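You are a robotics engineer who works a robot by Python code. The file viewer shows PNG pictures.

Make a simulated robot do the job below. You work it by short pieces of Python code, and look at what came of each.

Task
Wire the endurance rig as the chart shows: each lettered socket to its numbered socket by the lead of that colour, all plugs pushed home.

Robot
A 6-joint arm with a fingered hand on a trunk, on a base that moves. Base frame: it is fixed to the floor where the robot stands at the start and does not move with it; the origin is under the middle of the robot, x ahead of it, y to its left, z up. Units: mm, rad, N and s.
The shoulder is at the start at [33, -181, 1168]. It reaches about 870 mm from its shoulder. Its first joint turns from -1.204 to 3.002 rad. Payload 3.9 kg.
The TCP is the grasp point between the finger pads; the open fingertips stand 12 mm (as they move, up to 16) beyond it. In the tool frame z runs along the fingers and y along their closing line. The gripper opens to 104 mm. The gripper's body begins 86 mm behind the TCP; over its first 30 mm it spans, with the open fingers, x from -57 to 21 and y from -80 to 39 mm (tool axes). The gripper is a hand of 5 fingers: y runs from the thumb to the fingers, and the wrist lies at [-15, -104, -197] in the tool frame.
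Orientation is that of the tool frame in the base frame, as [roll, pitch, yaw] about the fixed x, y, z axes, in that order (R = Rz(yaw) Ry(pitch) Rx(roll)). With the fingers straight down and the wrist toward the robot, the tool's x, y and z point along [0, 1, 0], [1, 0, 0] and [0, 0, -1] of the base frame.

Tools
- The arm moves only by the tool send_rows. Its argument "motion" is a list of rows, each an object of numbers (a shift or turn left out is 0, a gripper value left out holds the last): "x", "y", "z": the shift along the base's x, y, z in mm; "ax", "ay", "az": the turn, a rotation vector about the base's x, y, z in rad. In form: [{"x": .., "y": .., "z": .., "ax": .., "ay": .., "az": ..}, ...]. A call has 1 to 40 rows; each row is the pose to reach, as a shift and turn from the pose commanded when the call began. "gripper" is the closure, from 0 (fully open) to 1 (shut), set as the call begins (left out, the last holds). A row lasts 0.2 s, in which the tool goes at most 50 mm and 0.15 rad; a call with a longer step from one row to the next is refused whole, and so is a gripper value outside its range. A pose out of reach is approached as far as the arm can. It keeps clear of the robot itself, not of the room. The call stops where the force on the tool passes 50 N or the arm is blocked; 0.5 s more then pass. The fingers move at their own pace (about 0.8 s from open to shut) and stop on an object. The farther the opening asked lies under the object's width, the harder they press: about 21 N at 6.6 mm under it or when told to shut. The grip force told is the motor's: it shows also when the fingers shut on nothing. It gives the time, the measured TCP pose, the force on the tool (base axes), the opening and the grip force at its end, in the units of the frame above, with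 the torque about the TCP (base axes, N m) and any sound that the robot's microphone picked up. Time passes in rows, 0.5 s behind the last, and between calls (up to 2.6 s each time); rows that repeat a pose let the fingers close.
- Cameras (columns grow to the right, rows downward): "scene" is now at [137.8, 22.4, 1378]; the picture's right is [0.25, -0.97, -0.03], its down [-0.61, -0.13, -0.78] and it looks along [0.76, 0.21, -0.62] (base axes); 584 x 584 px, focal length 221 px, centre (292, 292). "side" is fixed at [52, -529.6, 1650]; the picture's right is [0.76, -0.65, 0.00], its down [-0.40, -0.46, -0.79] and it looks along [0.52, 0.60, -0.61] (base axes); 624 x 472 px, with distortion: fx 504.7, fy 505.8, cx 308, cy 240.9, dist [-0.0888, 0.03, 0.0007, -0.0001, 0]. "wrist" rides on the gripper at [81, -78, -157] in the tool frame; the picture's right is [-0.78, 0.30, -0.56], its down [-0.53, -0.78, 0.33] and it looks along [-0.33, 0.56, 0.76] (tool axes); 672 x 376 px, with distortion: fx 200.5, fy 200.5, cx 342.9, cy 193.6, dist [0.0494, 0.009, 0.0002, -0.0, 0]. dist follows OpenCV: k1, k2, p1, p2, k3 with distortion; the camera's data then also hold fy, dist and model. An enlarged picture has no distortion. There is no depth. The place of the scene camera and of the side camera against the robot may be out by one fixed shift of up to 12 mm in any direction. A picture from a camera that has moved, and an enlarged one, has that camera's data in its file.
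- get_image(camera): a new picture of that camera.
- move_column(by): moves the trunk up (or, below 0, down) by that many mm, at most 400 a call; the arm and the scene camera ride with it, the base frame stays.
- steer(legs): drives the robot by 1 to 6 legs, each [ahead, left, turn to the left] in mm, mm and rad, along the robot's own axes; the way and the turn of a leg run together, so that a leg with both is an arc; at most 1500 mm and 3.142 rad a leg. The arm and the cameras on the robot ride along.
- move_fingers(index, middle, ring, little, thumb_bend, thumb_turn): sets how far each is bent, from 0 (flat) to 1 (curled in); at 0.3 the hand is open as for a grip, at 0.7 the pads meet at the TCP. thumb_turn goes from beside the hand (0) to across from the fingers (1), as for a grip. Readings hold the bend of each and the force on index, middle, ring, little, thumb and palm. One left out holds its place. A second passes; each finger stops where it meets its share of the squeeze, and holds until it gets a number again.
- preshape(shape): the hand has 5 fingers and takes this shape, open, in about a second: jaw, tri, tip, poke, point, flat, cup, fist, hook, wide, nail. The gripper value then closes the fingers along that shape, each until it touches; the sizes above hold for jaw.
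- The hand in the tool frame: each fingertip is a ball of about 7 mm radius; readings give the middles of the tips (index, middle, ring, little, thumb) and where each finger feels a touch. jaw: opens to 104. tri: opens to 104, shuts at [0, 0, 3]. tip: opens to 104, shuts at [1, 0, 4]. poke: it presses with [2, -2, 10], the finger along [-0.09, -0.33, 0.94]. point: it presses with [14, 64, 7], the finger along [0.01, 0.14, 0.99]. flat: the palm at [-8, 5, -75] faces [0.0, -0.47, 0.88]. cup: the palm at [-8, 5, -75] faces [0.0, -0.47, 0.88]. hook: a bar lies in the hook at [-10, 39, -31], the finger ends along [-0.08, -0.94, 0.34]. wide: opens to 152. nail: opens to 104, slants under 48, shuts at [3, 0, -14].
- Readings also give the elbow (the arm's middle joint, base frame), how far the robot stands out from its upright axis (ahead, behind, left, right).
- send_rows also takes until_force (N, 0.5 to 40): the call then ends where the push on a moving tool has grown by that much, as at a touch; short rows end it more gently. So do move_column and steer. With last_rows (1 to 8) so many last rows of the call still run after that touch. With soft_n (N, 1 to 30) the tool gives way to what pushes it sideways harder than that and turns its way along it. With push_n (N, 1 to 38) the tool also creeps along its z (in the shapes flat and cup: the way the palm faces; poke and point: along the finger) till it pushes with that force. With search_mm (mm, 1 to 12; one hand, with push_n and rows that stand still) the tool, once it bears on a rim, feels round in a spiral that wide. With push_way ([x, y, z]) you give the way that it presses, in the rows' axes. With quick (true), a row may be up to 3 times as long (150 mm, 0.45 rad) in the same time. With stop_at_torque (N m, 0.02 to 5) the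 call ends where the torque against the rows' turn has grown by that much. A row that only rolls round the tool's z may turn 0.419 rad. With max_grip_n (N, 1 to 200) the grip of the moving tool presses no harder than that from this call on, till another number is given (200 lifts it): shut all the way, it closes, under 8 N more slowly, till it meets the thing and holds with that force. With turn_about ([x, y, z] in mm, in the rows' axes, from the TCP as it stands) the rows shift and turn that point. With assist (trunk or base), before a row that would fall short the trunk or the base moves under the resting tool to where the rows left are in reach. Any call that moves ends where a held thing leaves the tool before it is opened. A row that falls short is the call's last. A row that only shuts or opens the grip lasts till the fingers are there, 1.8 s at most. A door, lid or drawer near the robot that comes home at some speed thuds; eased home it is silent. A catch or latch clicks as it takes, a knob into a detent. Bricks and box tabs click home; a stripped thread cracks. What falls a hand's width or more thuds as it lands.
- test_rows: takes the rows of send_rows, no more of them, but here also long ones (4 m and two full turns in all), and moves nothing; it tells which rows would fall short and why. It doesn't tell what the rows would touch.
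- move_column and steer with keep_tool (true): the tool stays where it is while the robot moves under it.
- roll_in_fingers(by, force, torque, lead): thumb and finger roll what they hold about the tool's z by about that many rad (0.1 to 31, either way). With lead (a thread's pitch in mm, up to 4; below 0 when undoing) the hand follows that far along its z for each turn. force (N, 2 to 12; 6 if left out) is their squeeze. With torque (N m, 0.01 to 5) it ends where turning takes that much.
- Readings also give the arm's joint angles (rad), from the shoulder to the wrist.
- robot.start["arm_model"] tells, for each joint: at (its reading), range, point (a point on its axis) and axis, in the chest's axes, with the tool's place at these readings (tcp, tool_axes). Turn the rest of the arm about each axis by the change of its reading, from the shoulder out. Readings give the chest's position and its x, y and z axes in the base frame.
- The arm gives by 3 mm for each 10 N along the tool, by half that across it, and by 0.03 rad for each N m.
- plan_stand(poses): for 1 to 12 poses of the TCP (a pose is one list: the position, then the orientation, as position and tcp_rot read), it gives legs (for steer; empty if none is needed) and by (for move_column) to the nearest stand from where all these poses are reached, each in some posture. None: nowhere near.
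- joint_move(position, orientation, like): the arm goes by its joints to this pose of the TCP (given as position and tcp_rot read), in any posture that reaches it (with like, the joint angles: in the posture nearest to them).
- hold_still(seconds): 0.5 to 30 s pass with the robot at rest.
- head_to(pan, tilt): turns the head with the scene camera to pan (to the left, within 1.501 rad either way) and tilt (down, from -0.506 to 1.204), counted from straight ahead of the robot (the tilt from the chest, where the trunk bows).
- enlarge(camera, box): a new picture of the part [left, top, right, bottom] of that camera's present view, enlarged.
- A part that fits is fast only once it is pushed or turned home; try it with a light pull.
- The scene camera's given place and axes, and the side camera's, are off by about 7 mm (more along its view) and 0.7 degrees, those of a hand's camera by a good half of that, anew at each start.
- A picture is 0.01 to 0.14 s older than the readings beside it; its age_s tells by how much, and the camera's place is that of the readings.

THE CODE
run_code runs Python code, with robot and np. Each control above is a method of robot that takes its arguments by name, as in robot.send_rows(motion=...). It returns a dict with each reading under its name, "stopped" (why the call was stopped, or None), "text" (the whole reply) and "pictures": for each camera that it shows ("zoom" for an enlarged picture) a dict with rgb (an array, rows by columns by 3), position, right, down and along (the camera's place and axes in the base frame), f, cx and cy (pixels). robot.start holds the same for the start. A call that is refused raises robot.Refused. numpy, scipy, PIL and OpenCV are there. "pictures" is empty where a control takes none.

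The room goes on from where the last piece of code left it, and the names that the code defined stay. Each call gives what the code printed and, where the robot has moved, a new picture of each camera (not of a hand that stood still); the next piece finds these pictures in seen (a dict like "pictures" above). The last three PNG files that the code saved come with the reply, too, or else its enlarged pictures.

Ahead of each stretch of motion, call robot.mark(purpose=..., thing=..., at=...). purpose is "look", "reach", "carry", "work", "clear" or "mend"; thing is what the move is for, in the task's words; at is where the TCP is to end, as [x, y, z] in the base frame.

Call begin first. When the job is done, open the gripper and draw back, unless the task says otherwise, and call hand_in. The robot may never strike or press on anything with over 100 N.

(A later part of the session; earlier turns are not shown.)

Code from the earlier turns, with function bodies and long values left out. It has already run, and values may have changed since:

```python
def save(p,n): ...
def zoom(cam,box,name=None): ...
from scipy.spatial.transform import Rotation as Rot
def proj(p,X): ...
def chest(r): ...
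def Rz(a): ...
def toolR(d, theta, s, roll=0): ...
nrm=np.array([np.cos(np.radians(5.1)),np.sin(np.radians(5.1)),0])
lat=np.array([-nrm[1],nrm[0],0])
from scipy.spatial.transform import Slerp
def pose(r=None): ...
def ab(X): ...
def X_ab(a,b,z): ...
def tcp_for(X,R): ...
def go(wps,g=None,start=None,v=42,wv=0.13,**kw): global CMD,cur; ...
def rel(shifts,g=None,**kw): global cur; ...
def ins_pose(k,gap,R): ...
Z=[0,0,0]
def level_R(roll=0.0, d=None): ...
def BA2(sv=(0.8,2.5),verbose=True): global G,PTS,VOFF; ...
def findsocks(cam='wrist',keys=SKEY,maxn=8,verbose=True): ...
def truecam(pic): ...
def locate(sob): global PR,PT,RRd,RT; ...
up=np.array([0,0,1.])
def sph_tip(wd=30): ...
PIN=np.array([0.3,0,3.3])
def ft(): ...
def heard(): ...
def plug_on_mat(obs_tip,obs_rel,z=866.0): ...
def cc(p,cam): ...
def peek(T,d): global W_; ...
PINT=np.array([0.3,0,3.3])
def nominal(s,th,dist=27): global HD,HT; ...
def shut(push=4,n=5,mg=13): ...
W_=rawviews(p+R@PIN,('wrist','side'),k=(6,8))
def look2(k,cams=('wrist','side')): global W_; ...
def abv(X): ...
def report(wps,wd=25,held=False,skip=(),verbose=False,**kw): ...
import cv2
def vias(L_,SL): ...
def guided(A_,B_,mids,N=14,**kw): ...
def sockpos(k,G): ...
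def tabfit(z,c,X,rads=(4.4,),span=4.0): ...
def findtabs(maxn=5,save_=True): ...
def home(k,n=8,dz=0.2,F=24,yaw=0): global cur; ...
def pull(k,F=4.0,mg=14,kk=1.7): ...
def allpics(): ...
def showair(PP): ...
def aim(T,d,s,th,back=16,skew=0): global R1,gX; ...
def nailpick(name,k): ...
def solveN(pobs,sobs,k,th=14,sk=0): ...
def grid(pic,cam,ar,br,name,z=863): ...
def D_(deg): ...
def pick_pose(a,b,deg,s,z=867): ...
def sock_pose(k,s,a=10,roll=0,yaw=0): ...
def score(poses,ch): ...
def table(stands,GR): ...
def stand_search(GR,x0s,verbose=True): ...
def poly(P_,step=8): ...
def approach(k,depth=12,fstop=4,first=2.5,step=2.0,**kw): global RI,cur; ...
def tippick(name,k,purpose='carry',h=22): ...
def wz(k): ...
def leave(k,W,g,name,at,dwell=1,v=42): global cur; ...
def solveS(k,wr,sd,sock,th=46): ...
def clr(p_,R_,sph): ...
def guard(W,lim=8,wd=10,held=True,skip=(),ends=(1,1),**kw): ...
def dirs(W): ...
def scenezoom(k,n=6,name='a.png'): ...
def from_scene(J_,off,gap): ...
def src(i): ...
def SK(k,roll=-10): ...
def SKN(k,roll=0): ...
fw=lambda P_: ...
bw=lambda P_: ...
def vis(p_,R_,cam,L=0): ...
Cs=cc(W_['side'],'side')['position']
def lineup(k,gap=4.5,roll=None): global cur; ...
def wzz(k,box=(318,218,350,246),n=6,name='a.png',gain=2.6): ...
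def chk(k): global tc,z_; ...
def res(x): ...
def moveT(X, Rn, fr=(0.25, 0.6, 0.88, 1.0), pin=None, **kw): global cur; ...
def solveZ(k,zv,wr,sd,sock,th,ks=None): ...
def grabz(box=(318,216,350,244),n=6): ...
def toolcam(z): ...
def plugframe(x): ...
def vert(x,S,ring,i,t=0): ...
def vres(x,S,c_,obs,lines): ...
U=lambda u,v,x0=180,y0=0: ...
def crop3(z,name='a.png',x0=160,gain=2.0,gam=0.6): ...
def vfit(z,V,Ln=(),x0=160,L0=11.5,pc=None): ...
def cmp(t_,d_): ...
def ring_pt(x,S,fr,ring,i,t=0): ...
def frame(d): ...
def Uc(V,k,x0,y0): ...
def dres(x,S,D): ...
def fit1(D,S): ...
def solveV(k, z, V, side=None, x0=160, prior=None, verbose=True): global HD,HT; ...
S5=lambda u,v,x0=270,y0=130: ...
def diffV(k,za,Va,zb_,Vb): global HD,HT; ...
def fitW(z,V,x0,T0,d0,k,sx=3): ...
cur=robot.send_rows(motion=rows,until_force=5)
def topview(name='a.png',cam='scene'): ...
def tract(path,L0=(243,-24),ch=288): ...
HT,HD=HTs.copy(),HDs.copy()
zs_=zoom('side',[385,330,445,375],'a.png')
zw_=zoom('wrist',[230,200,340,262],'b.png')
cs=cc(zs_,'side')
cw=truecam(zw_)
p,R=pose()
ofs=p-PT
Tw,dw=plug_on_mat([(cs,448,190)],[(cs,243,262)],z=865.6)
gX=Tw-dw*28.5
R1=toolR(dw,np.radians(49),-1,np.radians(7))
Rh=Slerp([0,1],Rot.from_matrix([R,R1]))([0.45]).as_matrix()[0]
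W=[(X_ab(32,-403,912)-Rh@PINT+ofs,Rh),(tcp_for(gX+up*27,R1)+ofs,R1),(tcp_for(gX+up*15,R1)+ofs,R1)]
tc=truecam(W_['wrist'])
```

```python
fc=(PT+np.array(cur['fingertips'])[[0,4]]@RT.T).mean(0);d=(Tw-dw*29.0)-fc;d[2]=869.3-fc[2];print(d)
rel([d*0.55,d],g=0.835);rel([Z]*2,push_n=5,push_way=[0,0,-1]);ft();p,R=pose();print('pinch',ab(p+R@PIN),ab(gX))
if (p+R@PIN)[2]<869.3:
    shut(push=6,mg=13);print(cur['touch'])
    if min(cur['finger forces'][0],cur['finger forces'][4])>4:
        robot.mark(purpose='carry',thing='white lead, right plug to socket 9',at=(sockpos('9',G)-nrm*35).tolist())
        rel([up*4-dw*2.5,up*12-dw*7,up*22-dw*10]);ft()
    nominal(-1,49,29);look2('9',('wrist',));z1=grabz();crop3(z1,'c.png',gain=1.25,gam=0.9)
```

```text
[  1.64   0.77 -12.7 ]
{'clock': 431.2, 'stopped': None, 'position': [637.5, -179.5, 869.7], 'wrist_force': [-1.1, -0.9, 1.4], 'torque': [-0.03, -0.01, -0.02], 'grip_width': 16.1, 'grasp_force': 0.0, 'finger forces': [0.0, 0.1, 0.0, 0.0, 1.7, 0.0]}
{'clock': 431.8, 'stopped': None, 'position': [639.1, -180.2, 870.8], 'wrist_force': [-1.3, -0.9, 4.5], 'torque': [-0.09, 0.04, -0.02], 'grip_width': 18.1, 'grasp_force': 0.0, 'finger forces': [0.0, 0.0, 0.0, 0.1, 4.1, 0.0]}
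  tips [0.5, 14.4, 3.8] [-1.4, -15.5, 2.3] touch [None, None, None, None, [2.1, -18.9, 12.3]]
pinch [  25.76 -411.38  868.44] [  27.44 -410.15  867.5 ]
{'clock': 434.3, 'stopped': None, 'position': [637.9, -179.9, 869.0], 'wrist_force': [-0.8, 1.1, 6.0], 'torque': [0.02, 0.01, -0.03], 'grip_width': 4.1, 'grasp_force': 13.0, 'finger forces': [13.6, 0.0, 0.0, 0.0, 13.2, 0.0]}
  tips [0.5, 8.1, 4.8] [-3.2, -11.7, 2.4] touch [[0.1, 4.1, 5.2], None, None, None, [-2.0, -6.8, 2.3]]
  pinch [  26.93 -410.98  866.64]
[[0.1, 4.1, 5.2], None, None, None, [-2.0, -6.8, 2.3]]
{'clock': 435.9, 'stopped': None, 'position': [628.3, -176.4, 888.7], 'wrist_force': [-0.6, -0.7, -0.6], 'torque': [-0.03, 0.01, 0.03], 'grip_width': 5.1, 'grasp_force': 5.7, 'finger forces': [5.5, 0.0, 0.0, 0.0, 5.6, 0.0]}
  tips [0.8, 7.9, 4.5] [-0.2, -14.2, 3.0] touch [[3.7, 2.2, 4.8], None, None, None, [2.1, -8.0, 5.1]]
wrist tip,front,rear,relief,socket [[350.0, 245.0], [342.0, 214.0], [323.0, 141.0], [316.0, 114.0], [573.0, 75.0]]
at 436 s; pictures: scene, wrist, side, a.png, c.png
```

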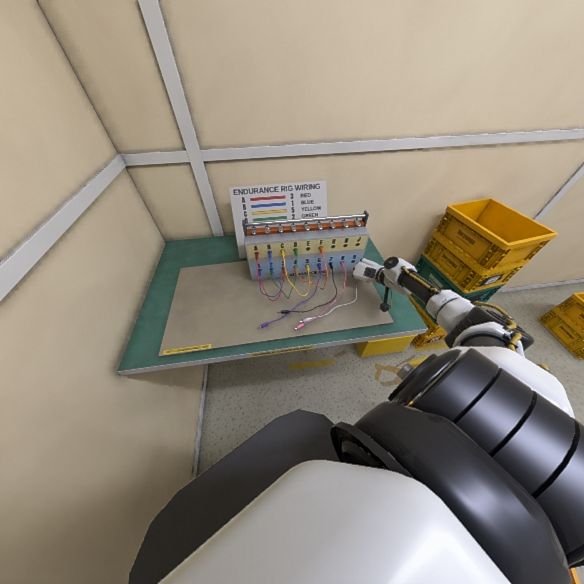

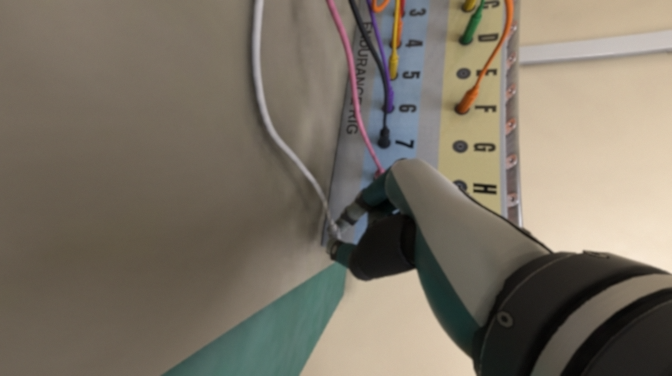

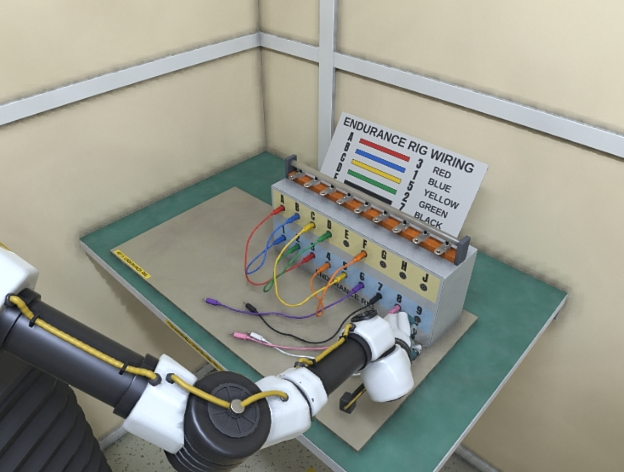

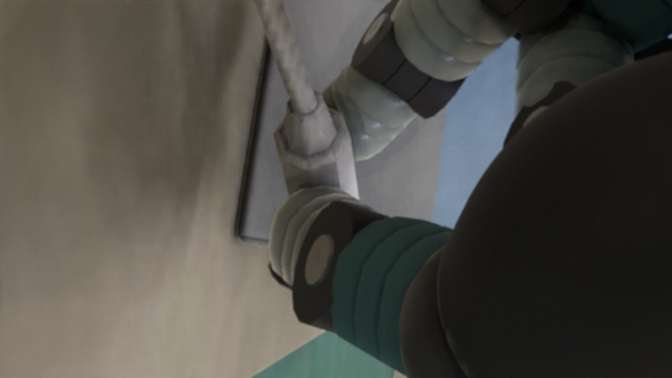

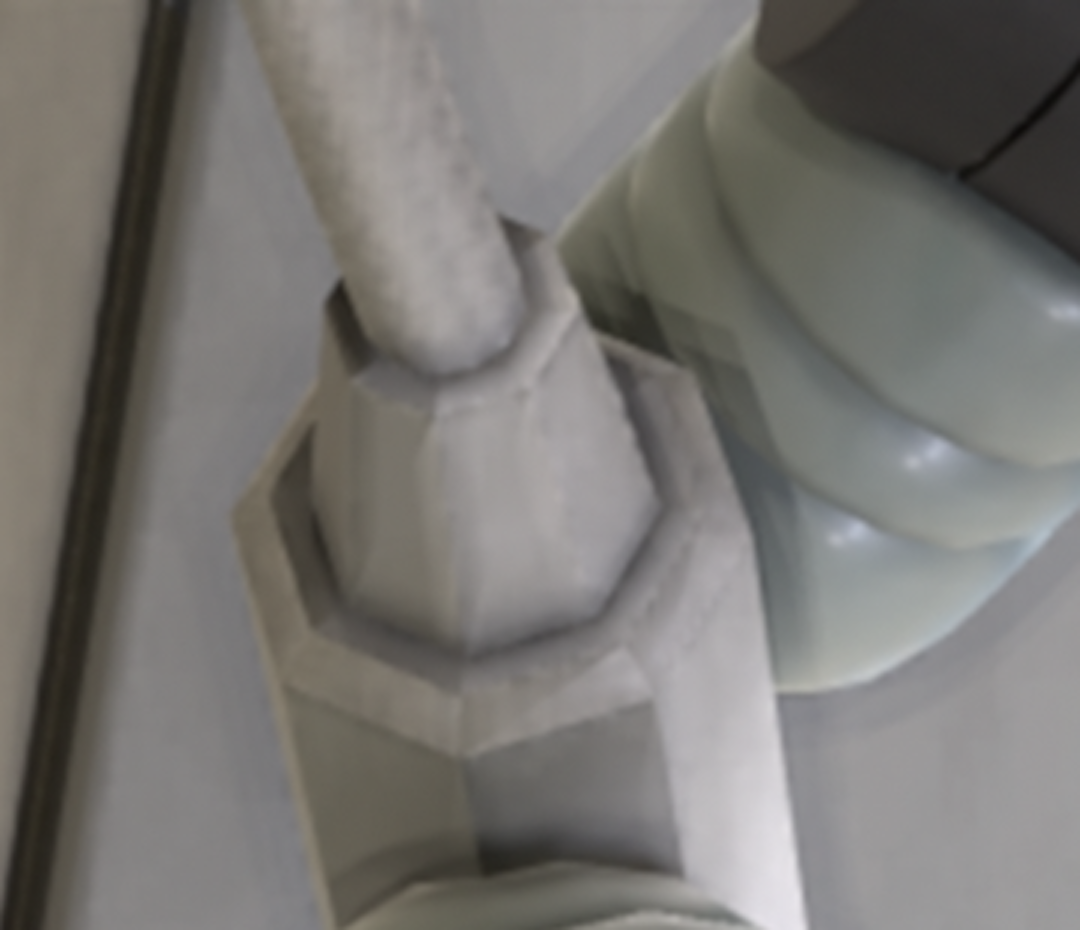

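```python
V1={'A0':(233,515),'A1':(284,682),'A2':(466,758),'A3':(657,698),'A4':(752,537),'A5':(692,370),'B0':(326,300),'B1':(352,380),'B2':(436,410),'B3':(527,386),'B4':(577,310),'B5':(550,235),'C0':(314,490),'C1':(347,605),'C2':(467,657),'C3':(600,615),'C4':(660,505),'L0':(325,929),'L2':(481,875),'L3':(685,880),'L4':(807,929)}
locate(findsocks(maxn=3));solveV('9',z1,V1,prior=(HT,0.9),verbose=False)
for yw,rl,db in ((-18,-14,-12),(-22,-14,-16),(-26,-12,-20),(0,-14,0),(0,-6,0)):
    R3=Rz(np.radians(yw))@level_R(np.radians(rl));p3=ins_pose('9',8,R3)+lat*db;c_=clr(p3,R3,sph_tip(10))
    print((yw,rl,db),'side',vis(p3,R3,Cs),vis(p3,R3,Cs,10),c_['cords'],c_['plugs'],np.round(score([(p3,R3)],chest(cur))[0][:2],2))
```

```text
G [-1.86  2.31]; E [-1.66  2.98]; 
HT [-15.46  -5.05  27.9 ] theta 48.9 skew -5.0 pinch from tip 29.0 above 2.6 change [ 2.  -2.   1.7]
tip - socket [ 11.6  -35.87 -37.46] yaw -28.1 pitch -0.2
(-18, -14, -12) side (-2.1, 'wrist') (-7.3, 'wrist') (17.2, 'idip') (13.7, 'idip') [ 1.   93.65]
(-22, -14, -16) side (8.6, 'wrist') (3.1, 'wrist') (17.4, 'ipip') (13.9, 'idip') [ 0.97 96.93]
(-26, -12, -20) side (14.8, 'ttip') (5.9, 'ttip') (17.3, 'ipip') (14.3, 'ipip') [ 0.96 95.09]
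(0, -14, 0) side (-52.1, 'wrist') (-57.3, 'wrist') (21.1, 'idip') (19.1, 'itip') [  0.82 107.81]
(0, -6, 0) side (-37.2, 'wrist') (-39.0, 'wrist') (23.4, 'itip') (19.4, 'itip') [  0.66 108.97]
at 436 s; pictures: 2320_zoom.png, 2321_zoom.png, 2322_zoom.png
```

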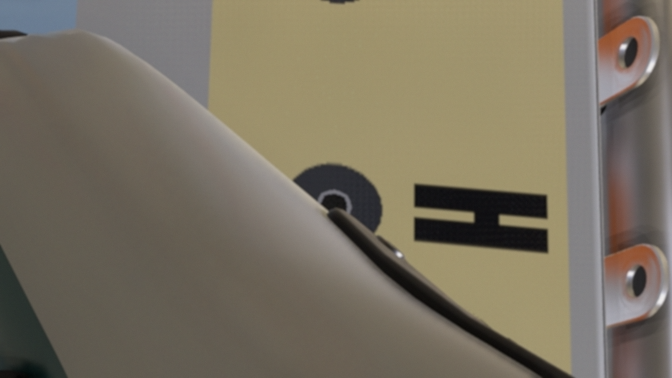

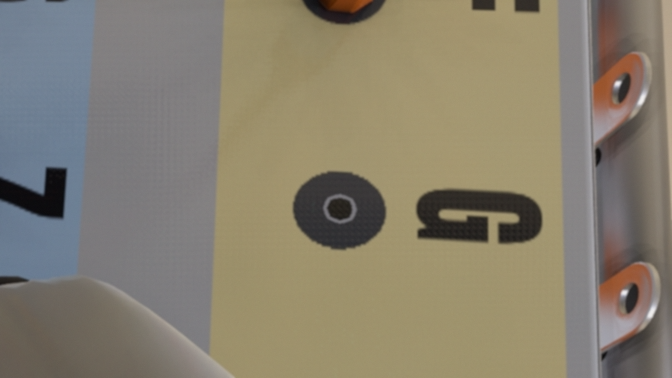

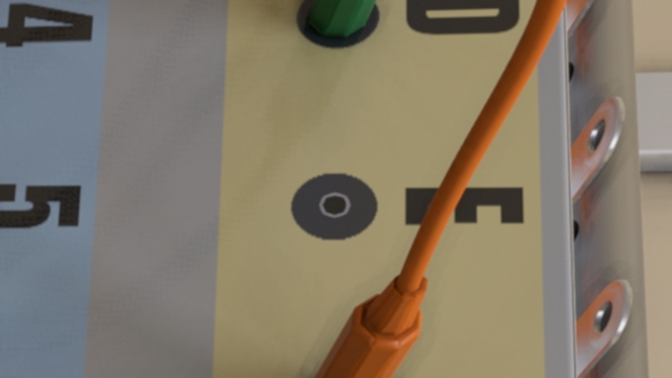

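```python
p,R=pose();ofs=p-PT;R3=Rz(np.radians(-22))@level_R(np.radians(-14));p3=ins_pose('9',9,R3)-lat*16+ofs
W=[(p3,R3)]
if report(W,wd=10,held=True,v=16,wv=0.1):
    go(W,v=16,wv=0.1);ft();print(cur['finger forces'],heard());look2('9');z2=grabz();crop3(z2,'c.png',gain=1.2,gam=0.9)
    save(cv2.resize(np.asarray(W_['side']['rgb'])[110:290,270:470],None,fx=5,fy=5,interpolation=cv2.INTER_CUBIC),'a.png')
```

```text
rows 5 det 52.23 margin 0.98 err 0.1 dq 0.3 {'rig': (7.6, 'pin', 4), 'rail': (29.6, 'pin', 4), 'mat': (19.3, 'body', 0), 'plugs': (15.0, 'ipip', 2), 'cords': (14.7, 'ipip', 2)}
 pinch [[36, -404, 891], [36, -399, 900], [35, -395, 909], [35, -390, 919], [35, -388, 923]]
every row is in reach
{'clock': 438.0, 'stopped': None, 'position': [628.3, -157.2, 925.8], 'tcp_rot': [-2.795, 0.794, -3.093], 'wrist_force': [-0.6, -0.7, 0.6], 'grip_width': 3.5, 'grasp_force': 6.1, 'joint angles': [-0.035, 1.0, 0.0, 1.398, 1.066, -0.606, -1.367]}
  err [-0.29 -0.01  0.76] [0.24 0.33 0.24]
  tips [1.8, 7.7, 5.2] [-1.7, -13.4, 2.7] touch [[3.6, 3.0, 5.0], None, None, None, [2.0, -7.9, 4.6]]
[5.5, 0.0, 0.0, 0.0, 5.3, 0.0] []
wrist tip,front,rear,relief,socket [[351.0, 257.0], [344.0, 221.0], [328.0, 135.0], [323.0, 103.0], [406.0, 176.0]]
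side tip,front,rear,relief,socket [[390.0, 208.0], [344.0, 224.0], [250.0, 257.0], [220.0, 268.0], [349.0, 155.0]]
at 438 s; pictures: scene, wrist, side, b.png, c.png, a.png
```

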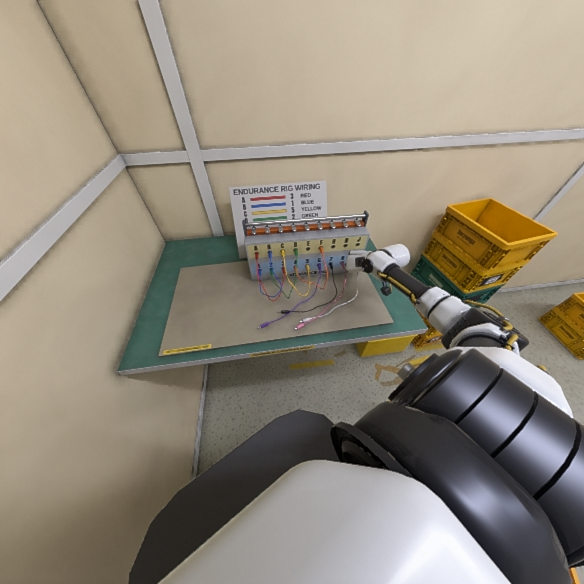

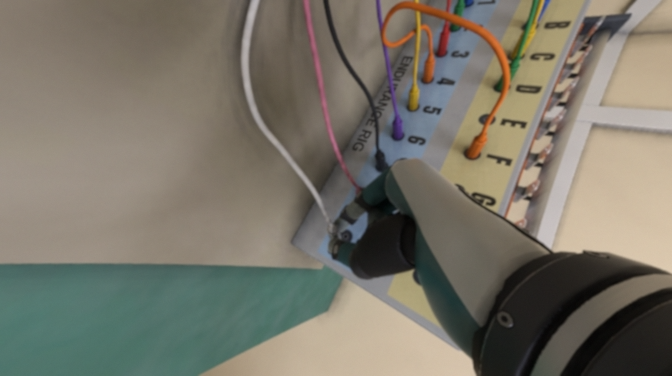

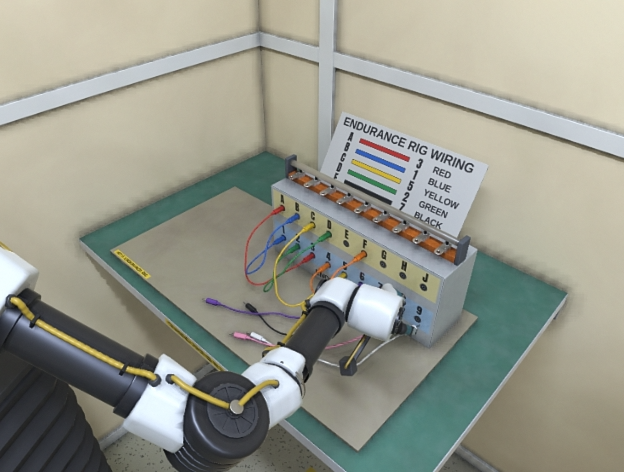

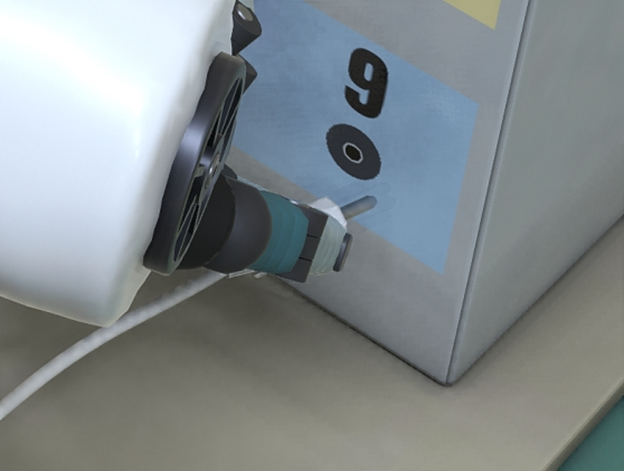

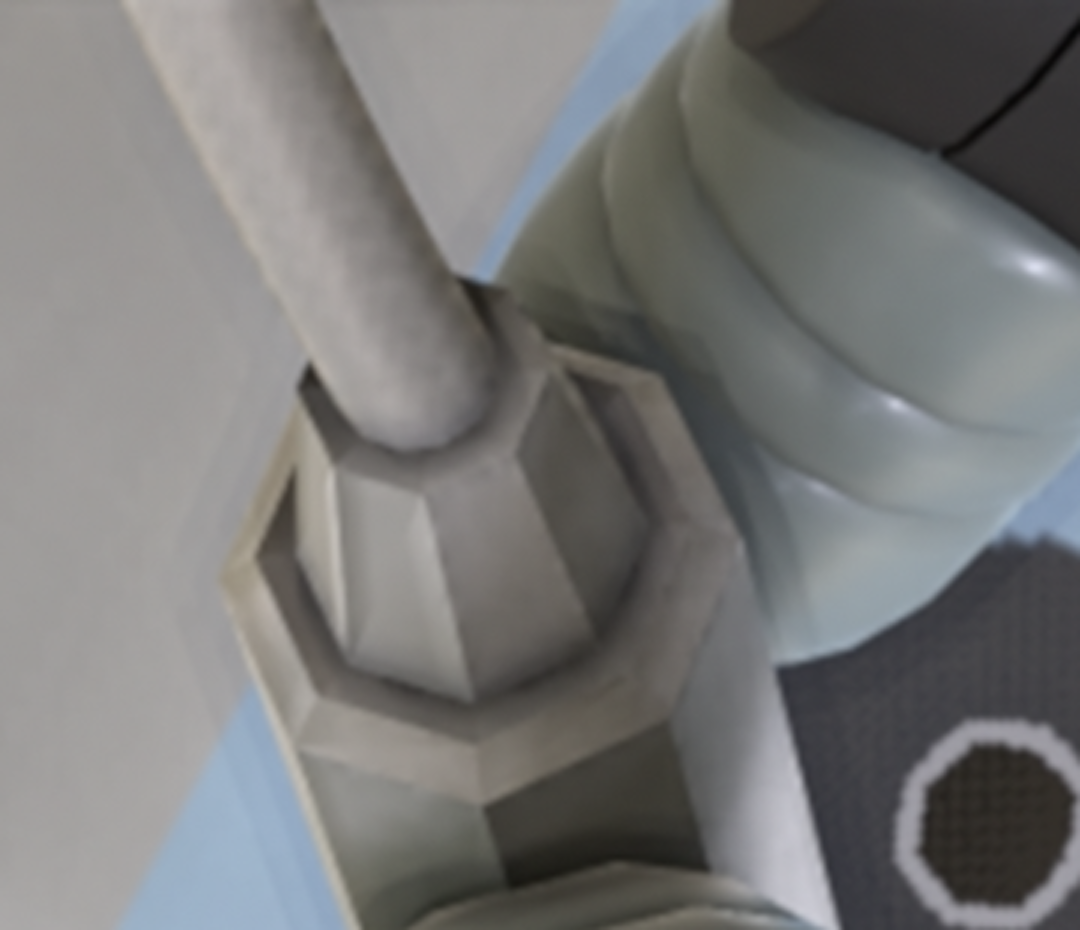

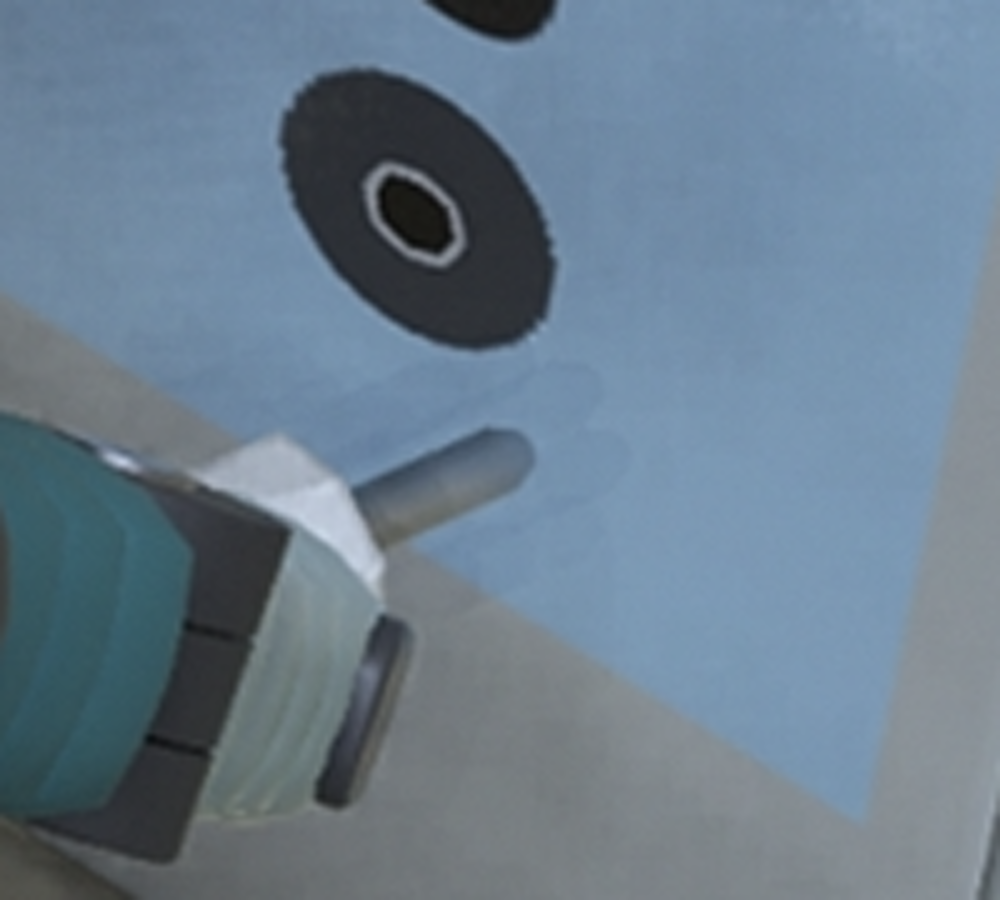

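```python
sob=findsocks(maxn=4)+[('wrist',z2,'9',*U(998,826,160))];print(locate(sob))
V2={'A0':(221,580),'A1':(297,748),'A2':(485,807),'A3':(670,720),'A4':(744,543),'A5':(660,376),'B0':(298,388),'B1':(334,466),'B2':(423,491),'B3':(517,458),'B4':(553,368),'B5':(510,291),'C0':(297,552),'C1':(350,665),'C2':(473,703),'C3':(597,643),'C4':(652,520),'L0':(350,929),'L2':(507,886),'L3':(710,870),'L4':(840,929)}
HTs,HDs=HT.copy(),HD.copy();solveV('9',z2,V2,verbose=False);HT,HD=HTs.copy(),HDs.copy()
e=solveV('9',z2,V2,dict(sock=S5(416,214,270,110),T=S5(521,447,270,110),F=[S5(281,433,270,110),S5(343,482,270,110),S5(384,560,270,110)]))
if 4<e[0]<12 and abs(e[2])<4:
    robot.mark(purpose='work',thing='white plug into socket 9',at=ins_pose('9',-13.3,level_R(np.radians(-12))).tolist())
    lineup('9',3.2,roll=-12);ft();z3=grabz();crop3(z3,'c.png',gain=1.2,gam=0.9)
```

```text
9 [-0.4   1.83]; 
[-0.38  1.65 -0.48  0.07  0.16  0.51]
HT [-15.69  -1.85  27.92] theta 48.7 skew 1.1 pinch from tip 29.0 above 2.7 change [-0.2  3.2  0. ]
tip - socket [  7.   -12.85  -0.85] yaw -15.8 pitch -1.7
HT [-14.8   -2.26  26.51] theta 49.0 skew 1.5 pinch from tip 27.3 above 2.3 change [ 0.7  2.8 -1.4]
res [-1.2, -0.2, -1.2, 0.2, -0.7, 0.5, 0.5, 0.2, 0.4, -0.9, 1.1, -0.2, -0.4, 0.0, -0.1, 0.6, 0.5, 1.4, -0.4, -1.0, -0.2, 0.2, 1.1, -0.3, -0.0, -0.6, -0.2, -0.7, 0.0, -0.6, 0.1, -0.4, -0.4, -0.0, 0.8, -0.2, -0.8, -0.5, 0.4, -0.1, 0.2, -0.5, -0.5, -1.0, 0.7, 0.7, 0.0, -0.1, -0.5, -0.1, -0.9, 0.2, 0.4]
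tip - socket [  8.67 -12.7   -0.45] yaw -15.5 pitch -2.1
{'clock': 439.1, 'stopped': None, 'position': [630.5, -149.7, 923.4], 'tcp_rot': [-2.823, 0.837, -2.843], 'wrist_force': [0.9, 0.4, -0.8], 'grip_width': 3.8, 'grasp_force': 5.9, 'joint angles': [0.035, 1.059, 0.0, 1.246, 1.628, -0.693, -2.037]}
J [-0.62  0.74]; 
[-0.31  0.76  0.25 -0.51 -0.28  0.21]
tip - socket [3.96 0.15 0.62]
wrist tip,front,rear,relief,socket [[351.0, 246.0], [342.0, 217.0], [320.0, 147.0], [312.0, 121.0], [353.0, 250.0]]
side tip,front,rear,relief,socket [[366.0, 188.0], [335.0, 216.0], [271.0, 275.0], [250.0, 295.0], [372.0, 180.0]]
  tips [1.8, 7.7, 5.2] [-1.7, -13.4, 2.7] touch [[3.0, 3.0, 5.7], None, None, None, [1.3, -8.5, 5.3]]
at 439 s; pictures: scene, wrist, side, a.png, b.png, c.png
```

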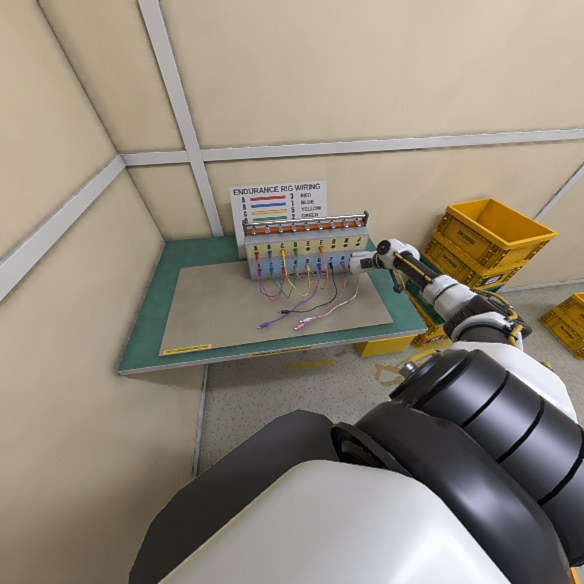

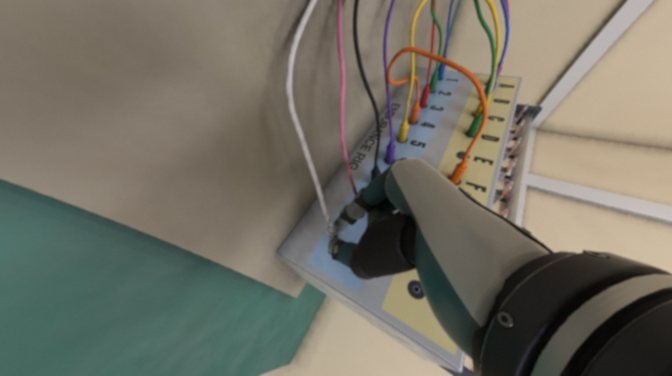

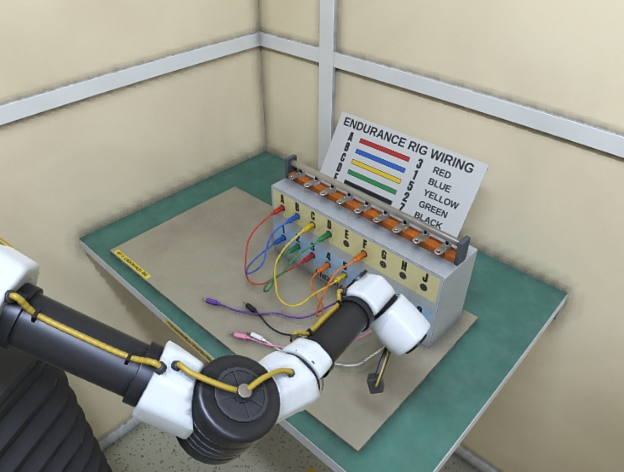

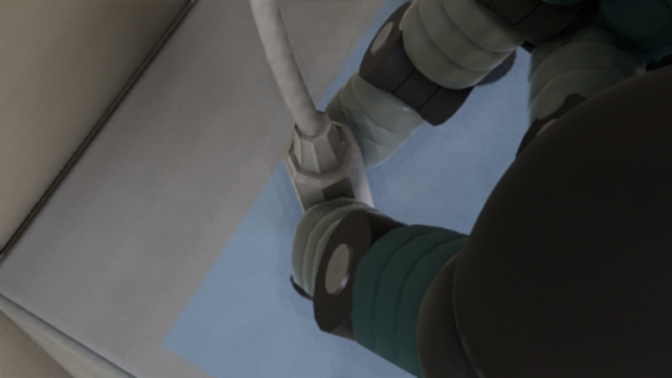

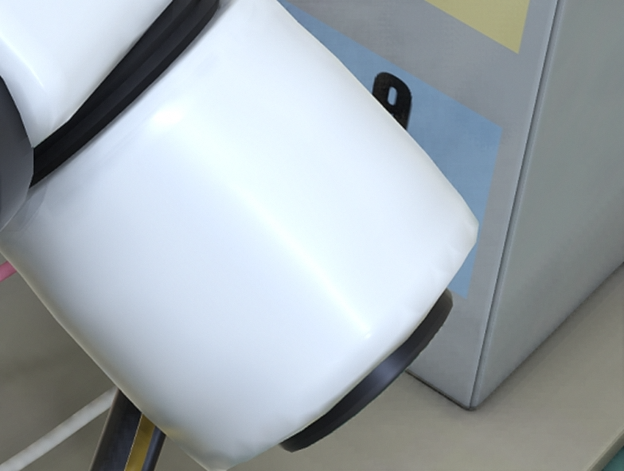

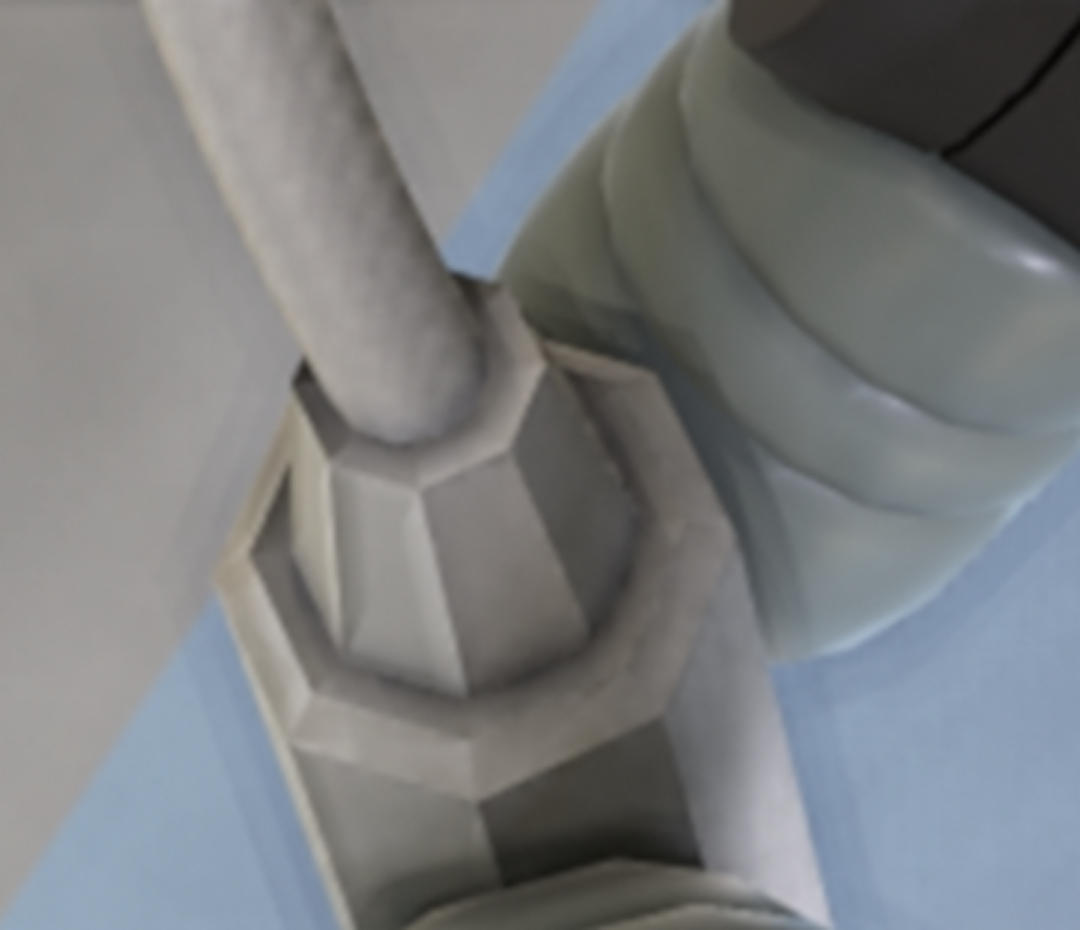

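```python
zE=zoom('wrist',[440,140,490,170],'a.png');print(proj(truecam(zE),[sockpos('E',G)]).round(1))
zC=zoom('wrist',[255,230,315,275],'b.png');print(proj(truecam(zC),[X_ab(0,-422,860)]).round(1))
tcw=truecam(zw_)
```

```text
[[310.3 187.9]]
[[235.3 185.7]]
at 439 s; pictures: a.png, b.png
```

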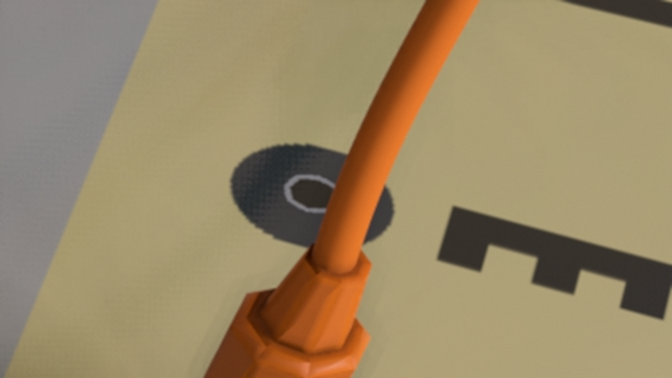

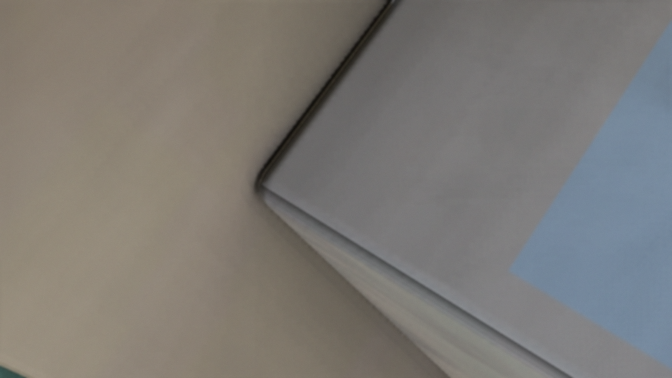

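```python
LM=lambda: findsocks(maxn=4,verbose=False)
print(locate(LM()+[('wrist',zE,'E',312,193)]));e=ab(PT+RT@HT)-ab(sockpos('9',G));print('tip',e)
s=-lat*e[1]-up*(e[2]-0.1);dist=e[0]+3.0;print(s,dist)
n=6;rel([s+nrm*dist*f for f in (0.15,0.4,0.6,0.76,0.9,1.0)],until_force=2.2);ft();print(heard())
zE=zoom('wrist',[440,140,490,170],'a.png');print(locate(LM()));print('tip',ab(PT+RT@HT)-ab(sockpos('9',G)),proj(truecam(zE),[sockpos('E',G)]).round(1))
z4=grabz();crop3(z4,'c.png',gain=1.2,gam=0.9)
```

```text
[-0.72  0.51  0.15 -1.8  -0.65  1.03]
tip [ 4.38 -0.04  0.54]
[-0.    0.04 -0.44] 7.380435600357215
{'clock': 440.6, 'stopped': None, 'position': [636.6, -152.0, 923.7], 'wrist_force': [-2.1, 0.5, -0.2], 'torque': [0.03, 0.0, 0.01], 'grip_width': 3.8, 'grasp_force': 6.3, 'finger forces': [6.0, 0.0, 0.0, 0.0, 5.3, 0.1]}
  tips [1.8, 7.7, 5.2] [-1.7, -13.4, 2.7] touch [[2.6, 3.0, 5.3], None, None, None, [0.6, -8.1, 4.8]]
[]

[-0.52  1.07  0.96 -0.74 -0.57  0.24]
tip [-3.28 -0.26  0.03] [[345.8 130.2]]
at 441 s; pictures: scene, wrist, side, a.png, c.png
```

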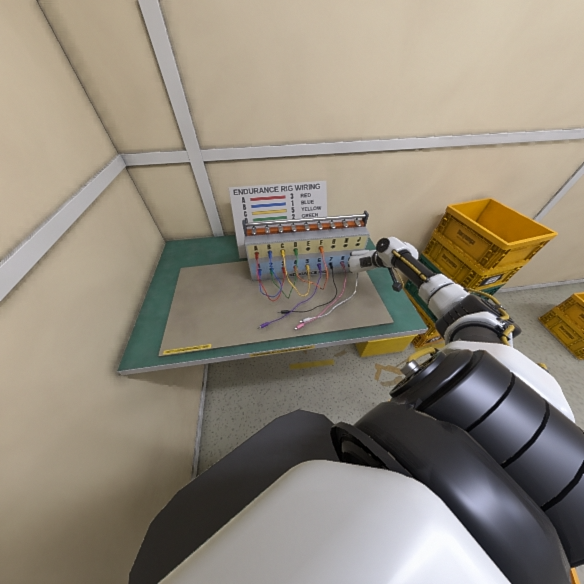

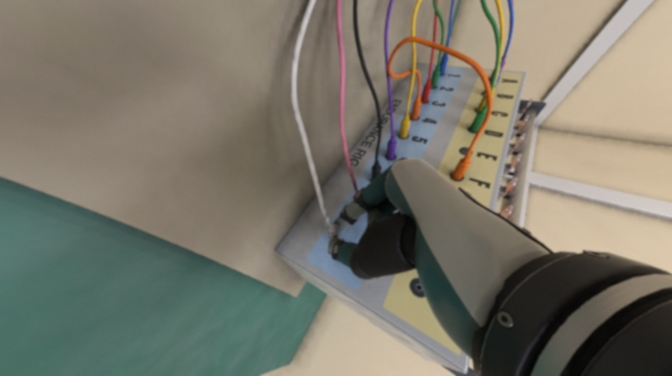

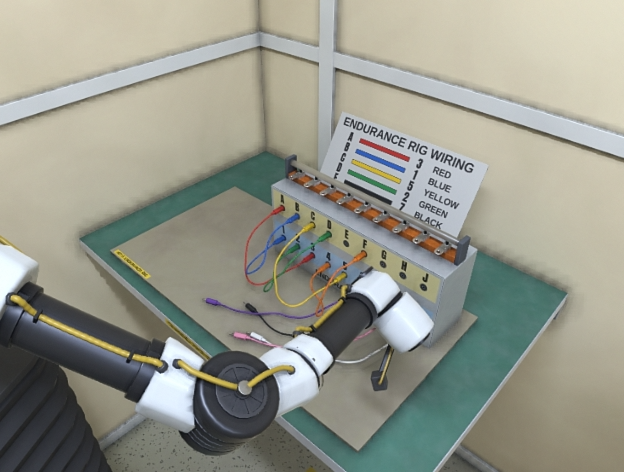

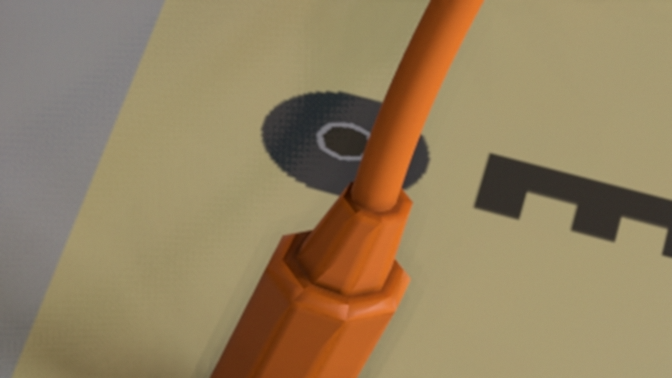

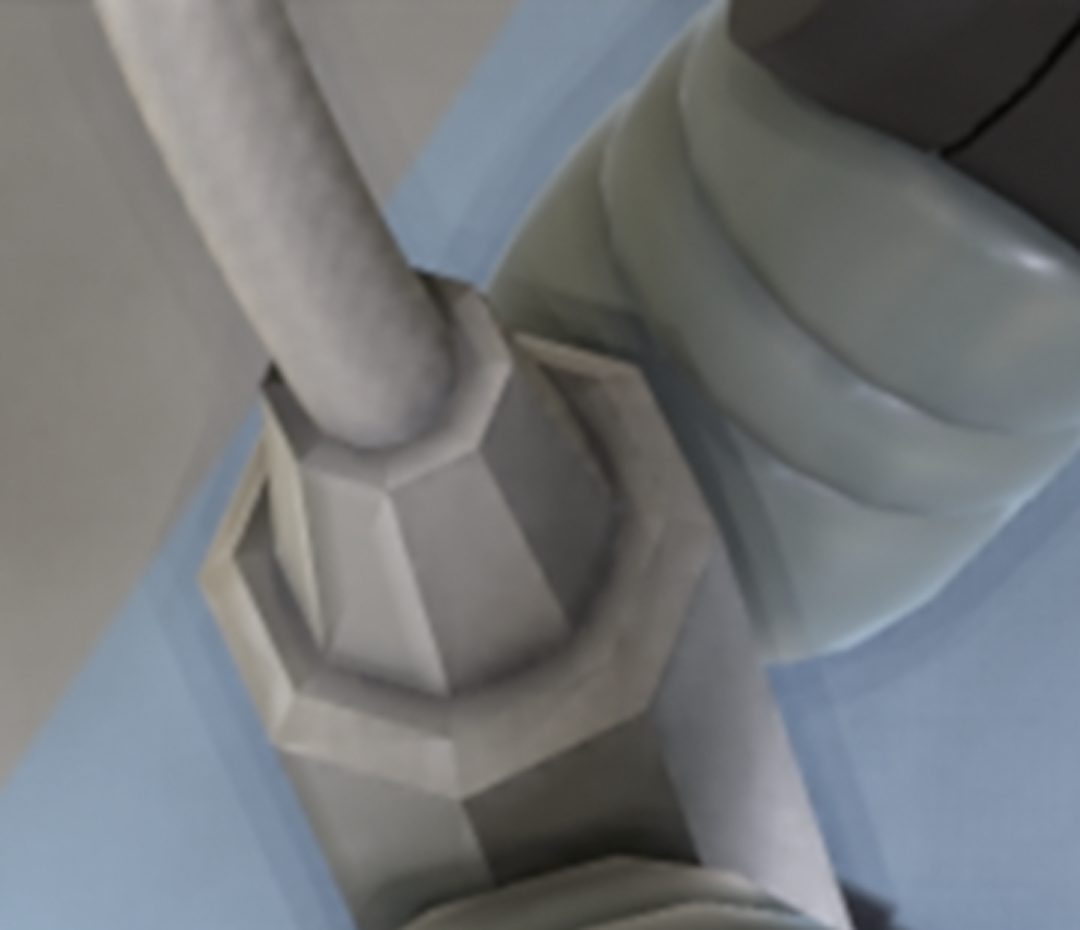

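```python
print(locate(LM()+[('wrist',zE,'E',345,141)]));print('tip',ab(PT+RT@HT)-ab(sockpos('9',G)),proj(truecam(zE),[sockpos('E',G)]).round(1))
V4={'A0':(201,580),'A1':(278,748),'A2':(461,800),'A3':(645,712),'A4':(718,533),'A5':(637,367),'B0':(261,385),'B1':(300,463),'B2':(386,487),'B3':(478,451),'B4':(512,364),'B5':(475,289),'C0':(270,550),'C1':(328,660),'C2':(450,697),'C3':(571,635),'C4':(622,510),'L1':(358,925),'L2':(495,885),'L3':(700,865),'L4':(850,925)}
e=diffV('9',z2,V2,z4,V4)
zC2=zoom('wrist',[255,230,315,275],'b.png')
J_=scenezoom('9',name='a.png');zoom('scene',[340,250,380,290],'c.png');
```

```text
[-1.45  0.65  0.79 -1.87 -1.29  2.27]
tip [-2.32 -0.56 -0.11] [[344.8 139.9]]
HT [-14.87  -2.37  26.48] theta 48.9 skew 1.3 pinch from tip 26.9 above 2.6 change [-0.1 -0.1 -0. ]
tip - socket [-2.35 -0.65 -0.01] yaw 0.1 pitch -0.0
HT [-15.35  -1.92  26.07] theta 47.2 skew 2.0 pinch from tip 26.8 above 2.8 change [-0.6  0.3 -0.4]
tip - socket [-2.37 -0.08  0.52] yaw 1.1 pitch 1.6
=> tip - socket [-2.34  0.01  0.42] yaw 1.2 pitch 1.4
per mm of b, z, a in the magnified picture [[-26.4, 2.5], [5.5, -20.8], [8.4, 17.9]]
at 441 s; pictures: b.png, a.png, c.png
```

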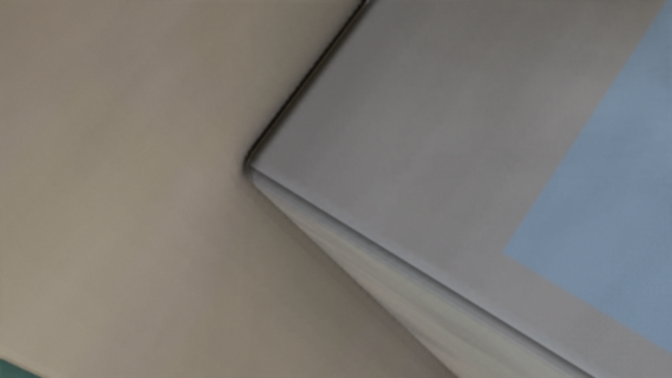

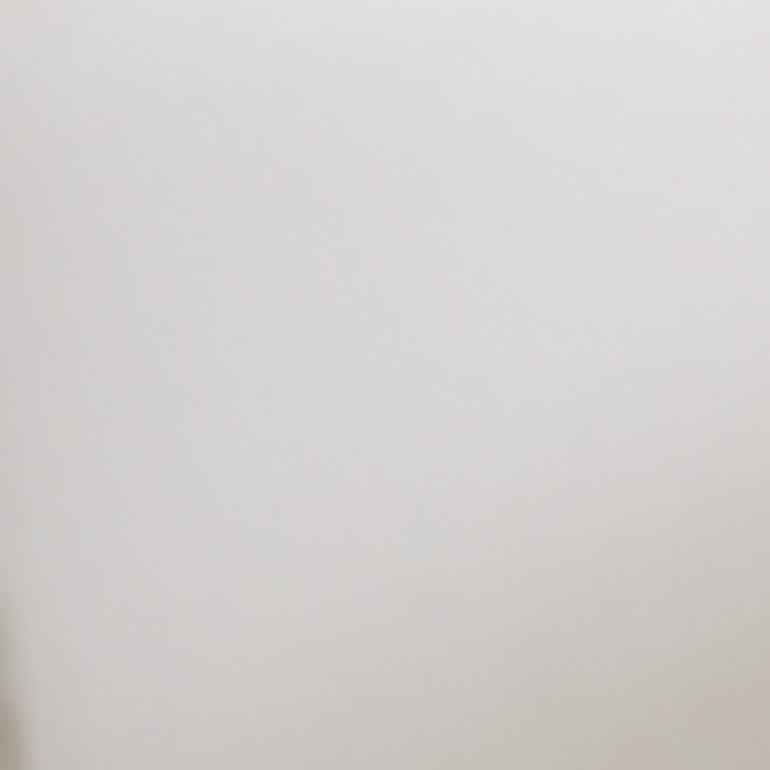

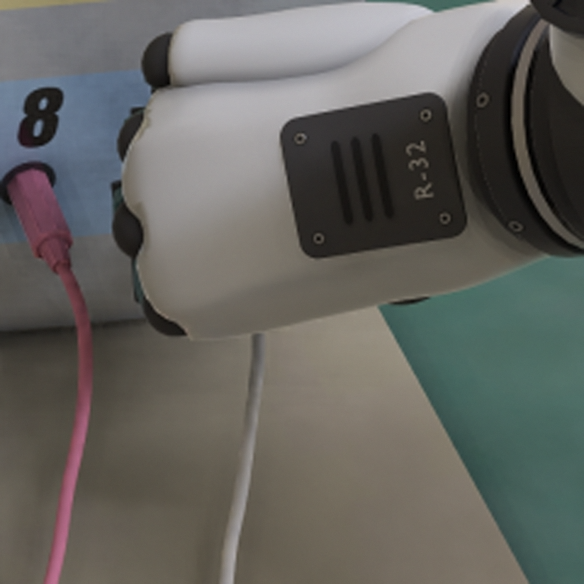

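```python
rel([-up*0.3,-up*1.5],g=0.82);ft();print(heard())
zE=zoom('wrist',[440,140,490,170],'b.png');print(locate(LM()));print(proj(truecam(zE),[sockpos('E',G)]).round(1),'fingers',(abv(PT+np.array(cur['fingertips'])[[0,4]]@RT.T)-ab(sockpos('9',G))).round(1).tolist())
zw5=zoom('wrist',[285,205,385,275],'a.png');z7=grabz(box=(312,216,352,252));crop3(z7,'c.png',x0=120,gain=1.25,gam=0.9)
```

```text
{'clock': 442.1, 'stopped': None, 'position': [639.9, -150.9, 924.3], 'wrist_force': [0.2, 0.6, -0.2], 'torque': [0.02, -0.02, 0.01], 'grip_width': 19.7, 'grasp_force': 0.0, 'finger forces': [0.1, 0.0, 0.0, 0.0, 0.0, 0.0]}
  tips [0.7, 17.3, 4.1] [-0.2, -18.5, 4.1] touch None
[]

[-0.6   0.9   2.05 -0.65 -0.86  0.19]
[[361.  132.3]] fingers [[22.5, 20.3, -2.4], [22.8, -14.6, 5.7]]
at 442 s; pictures: scene, wrist, side, b.png, a.png, c.png
```

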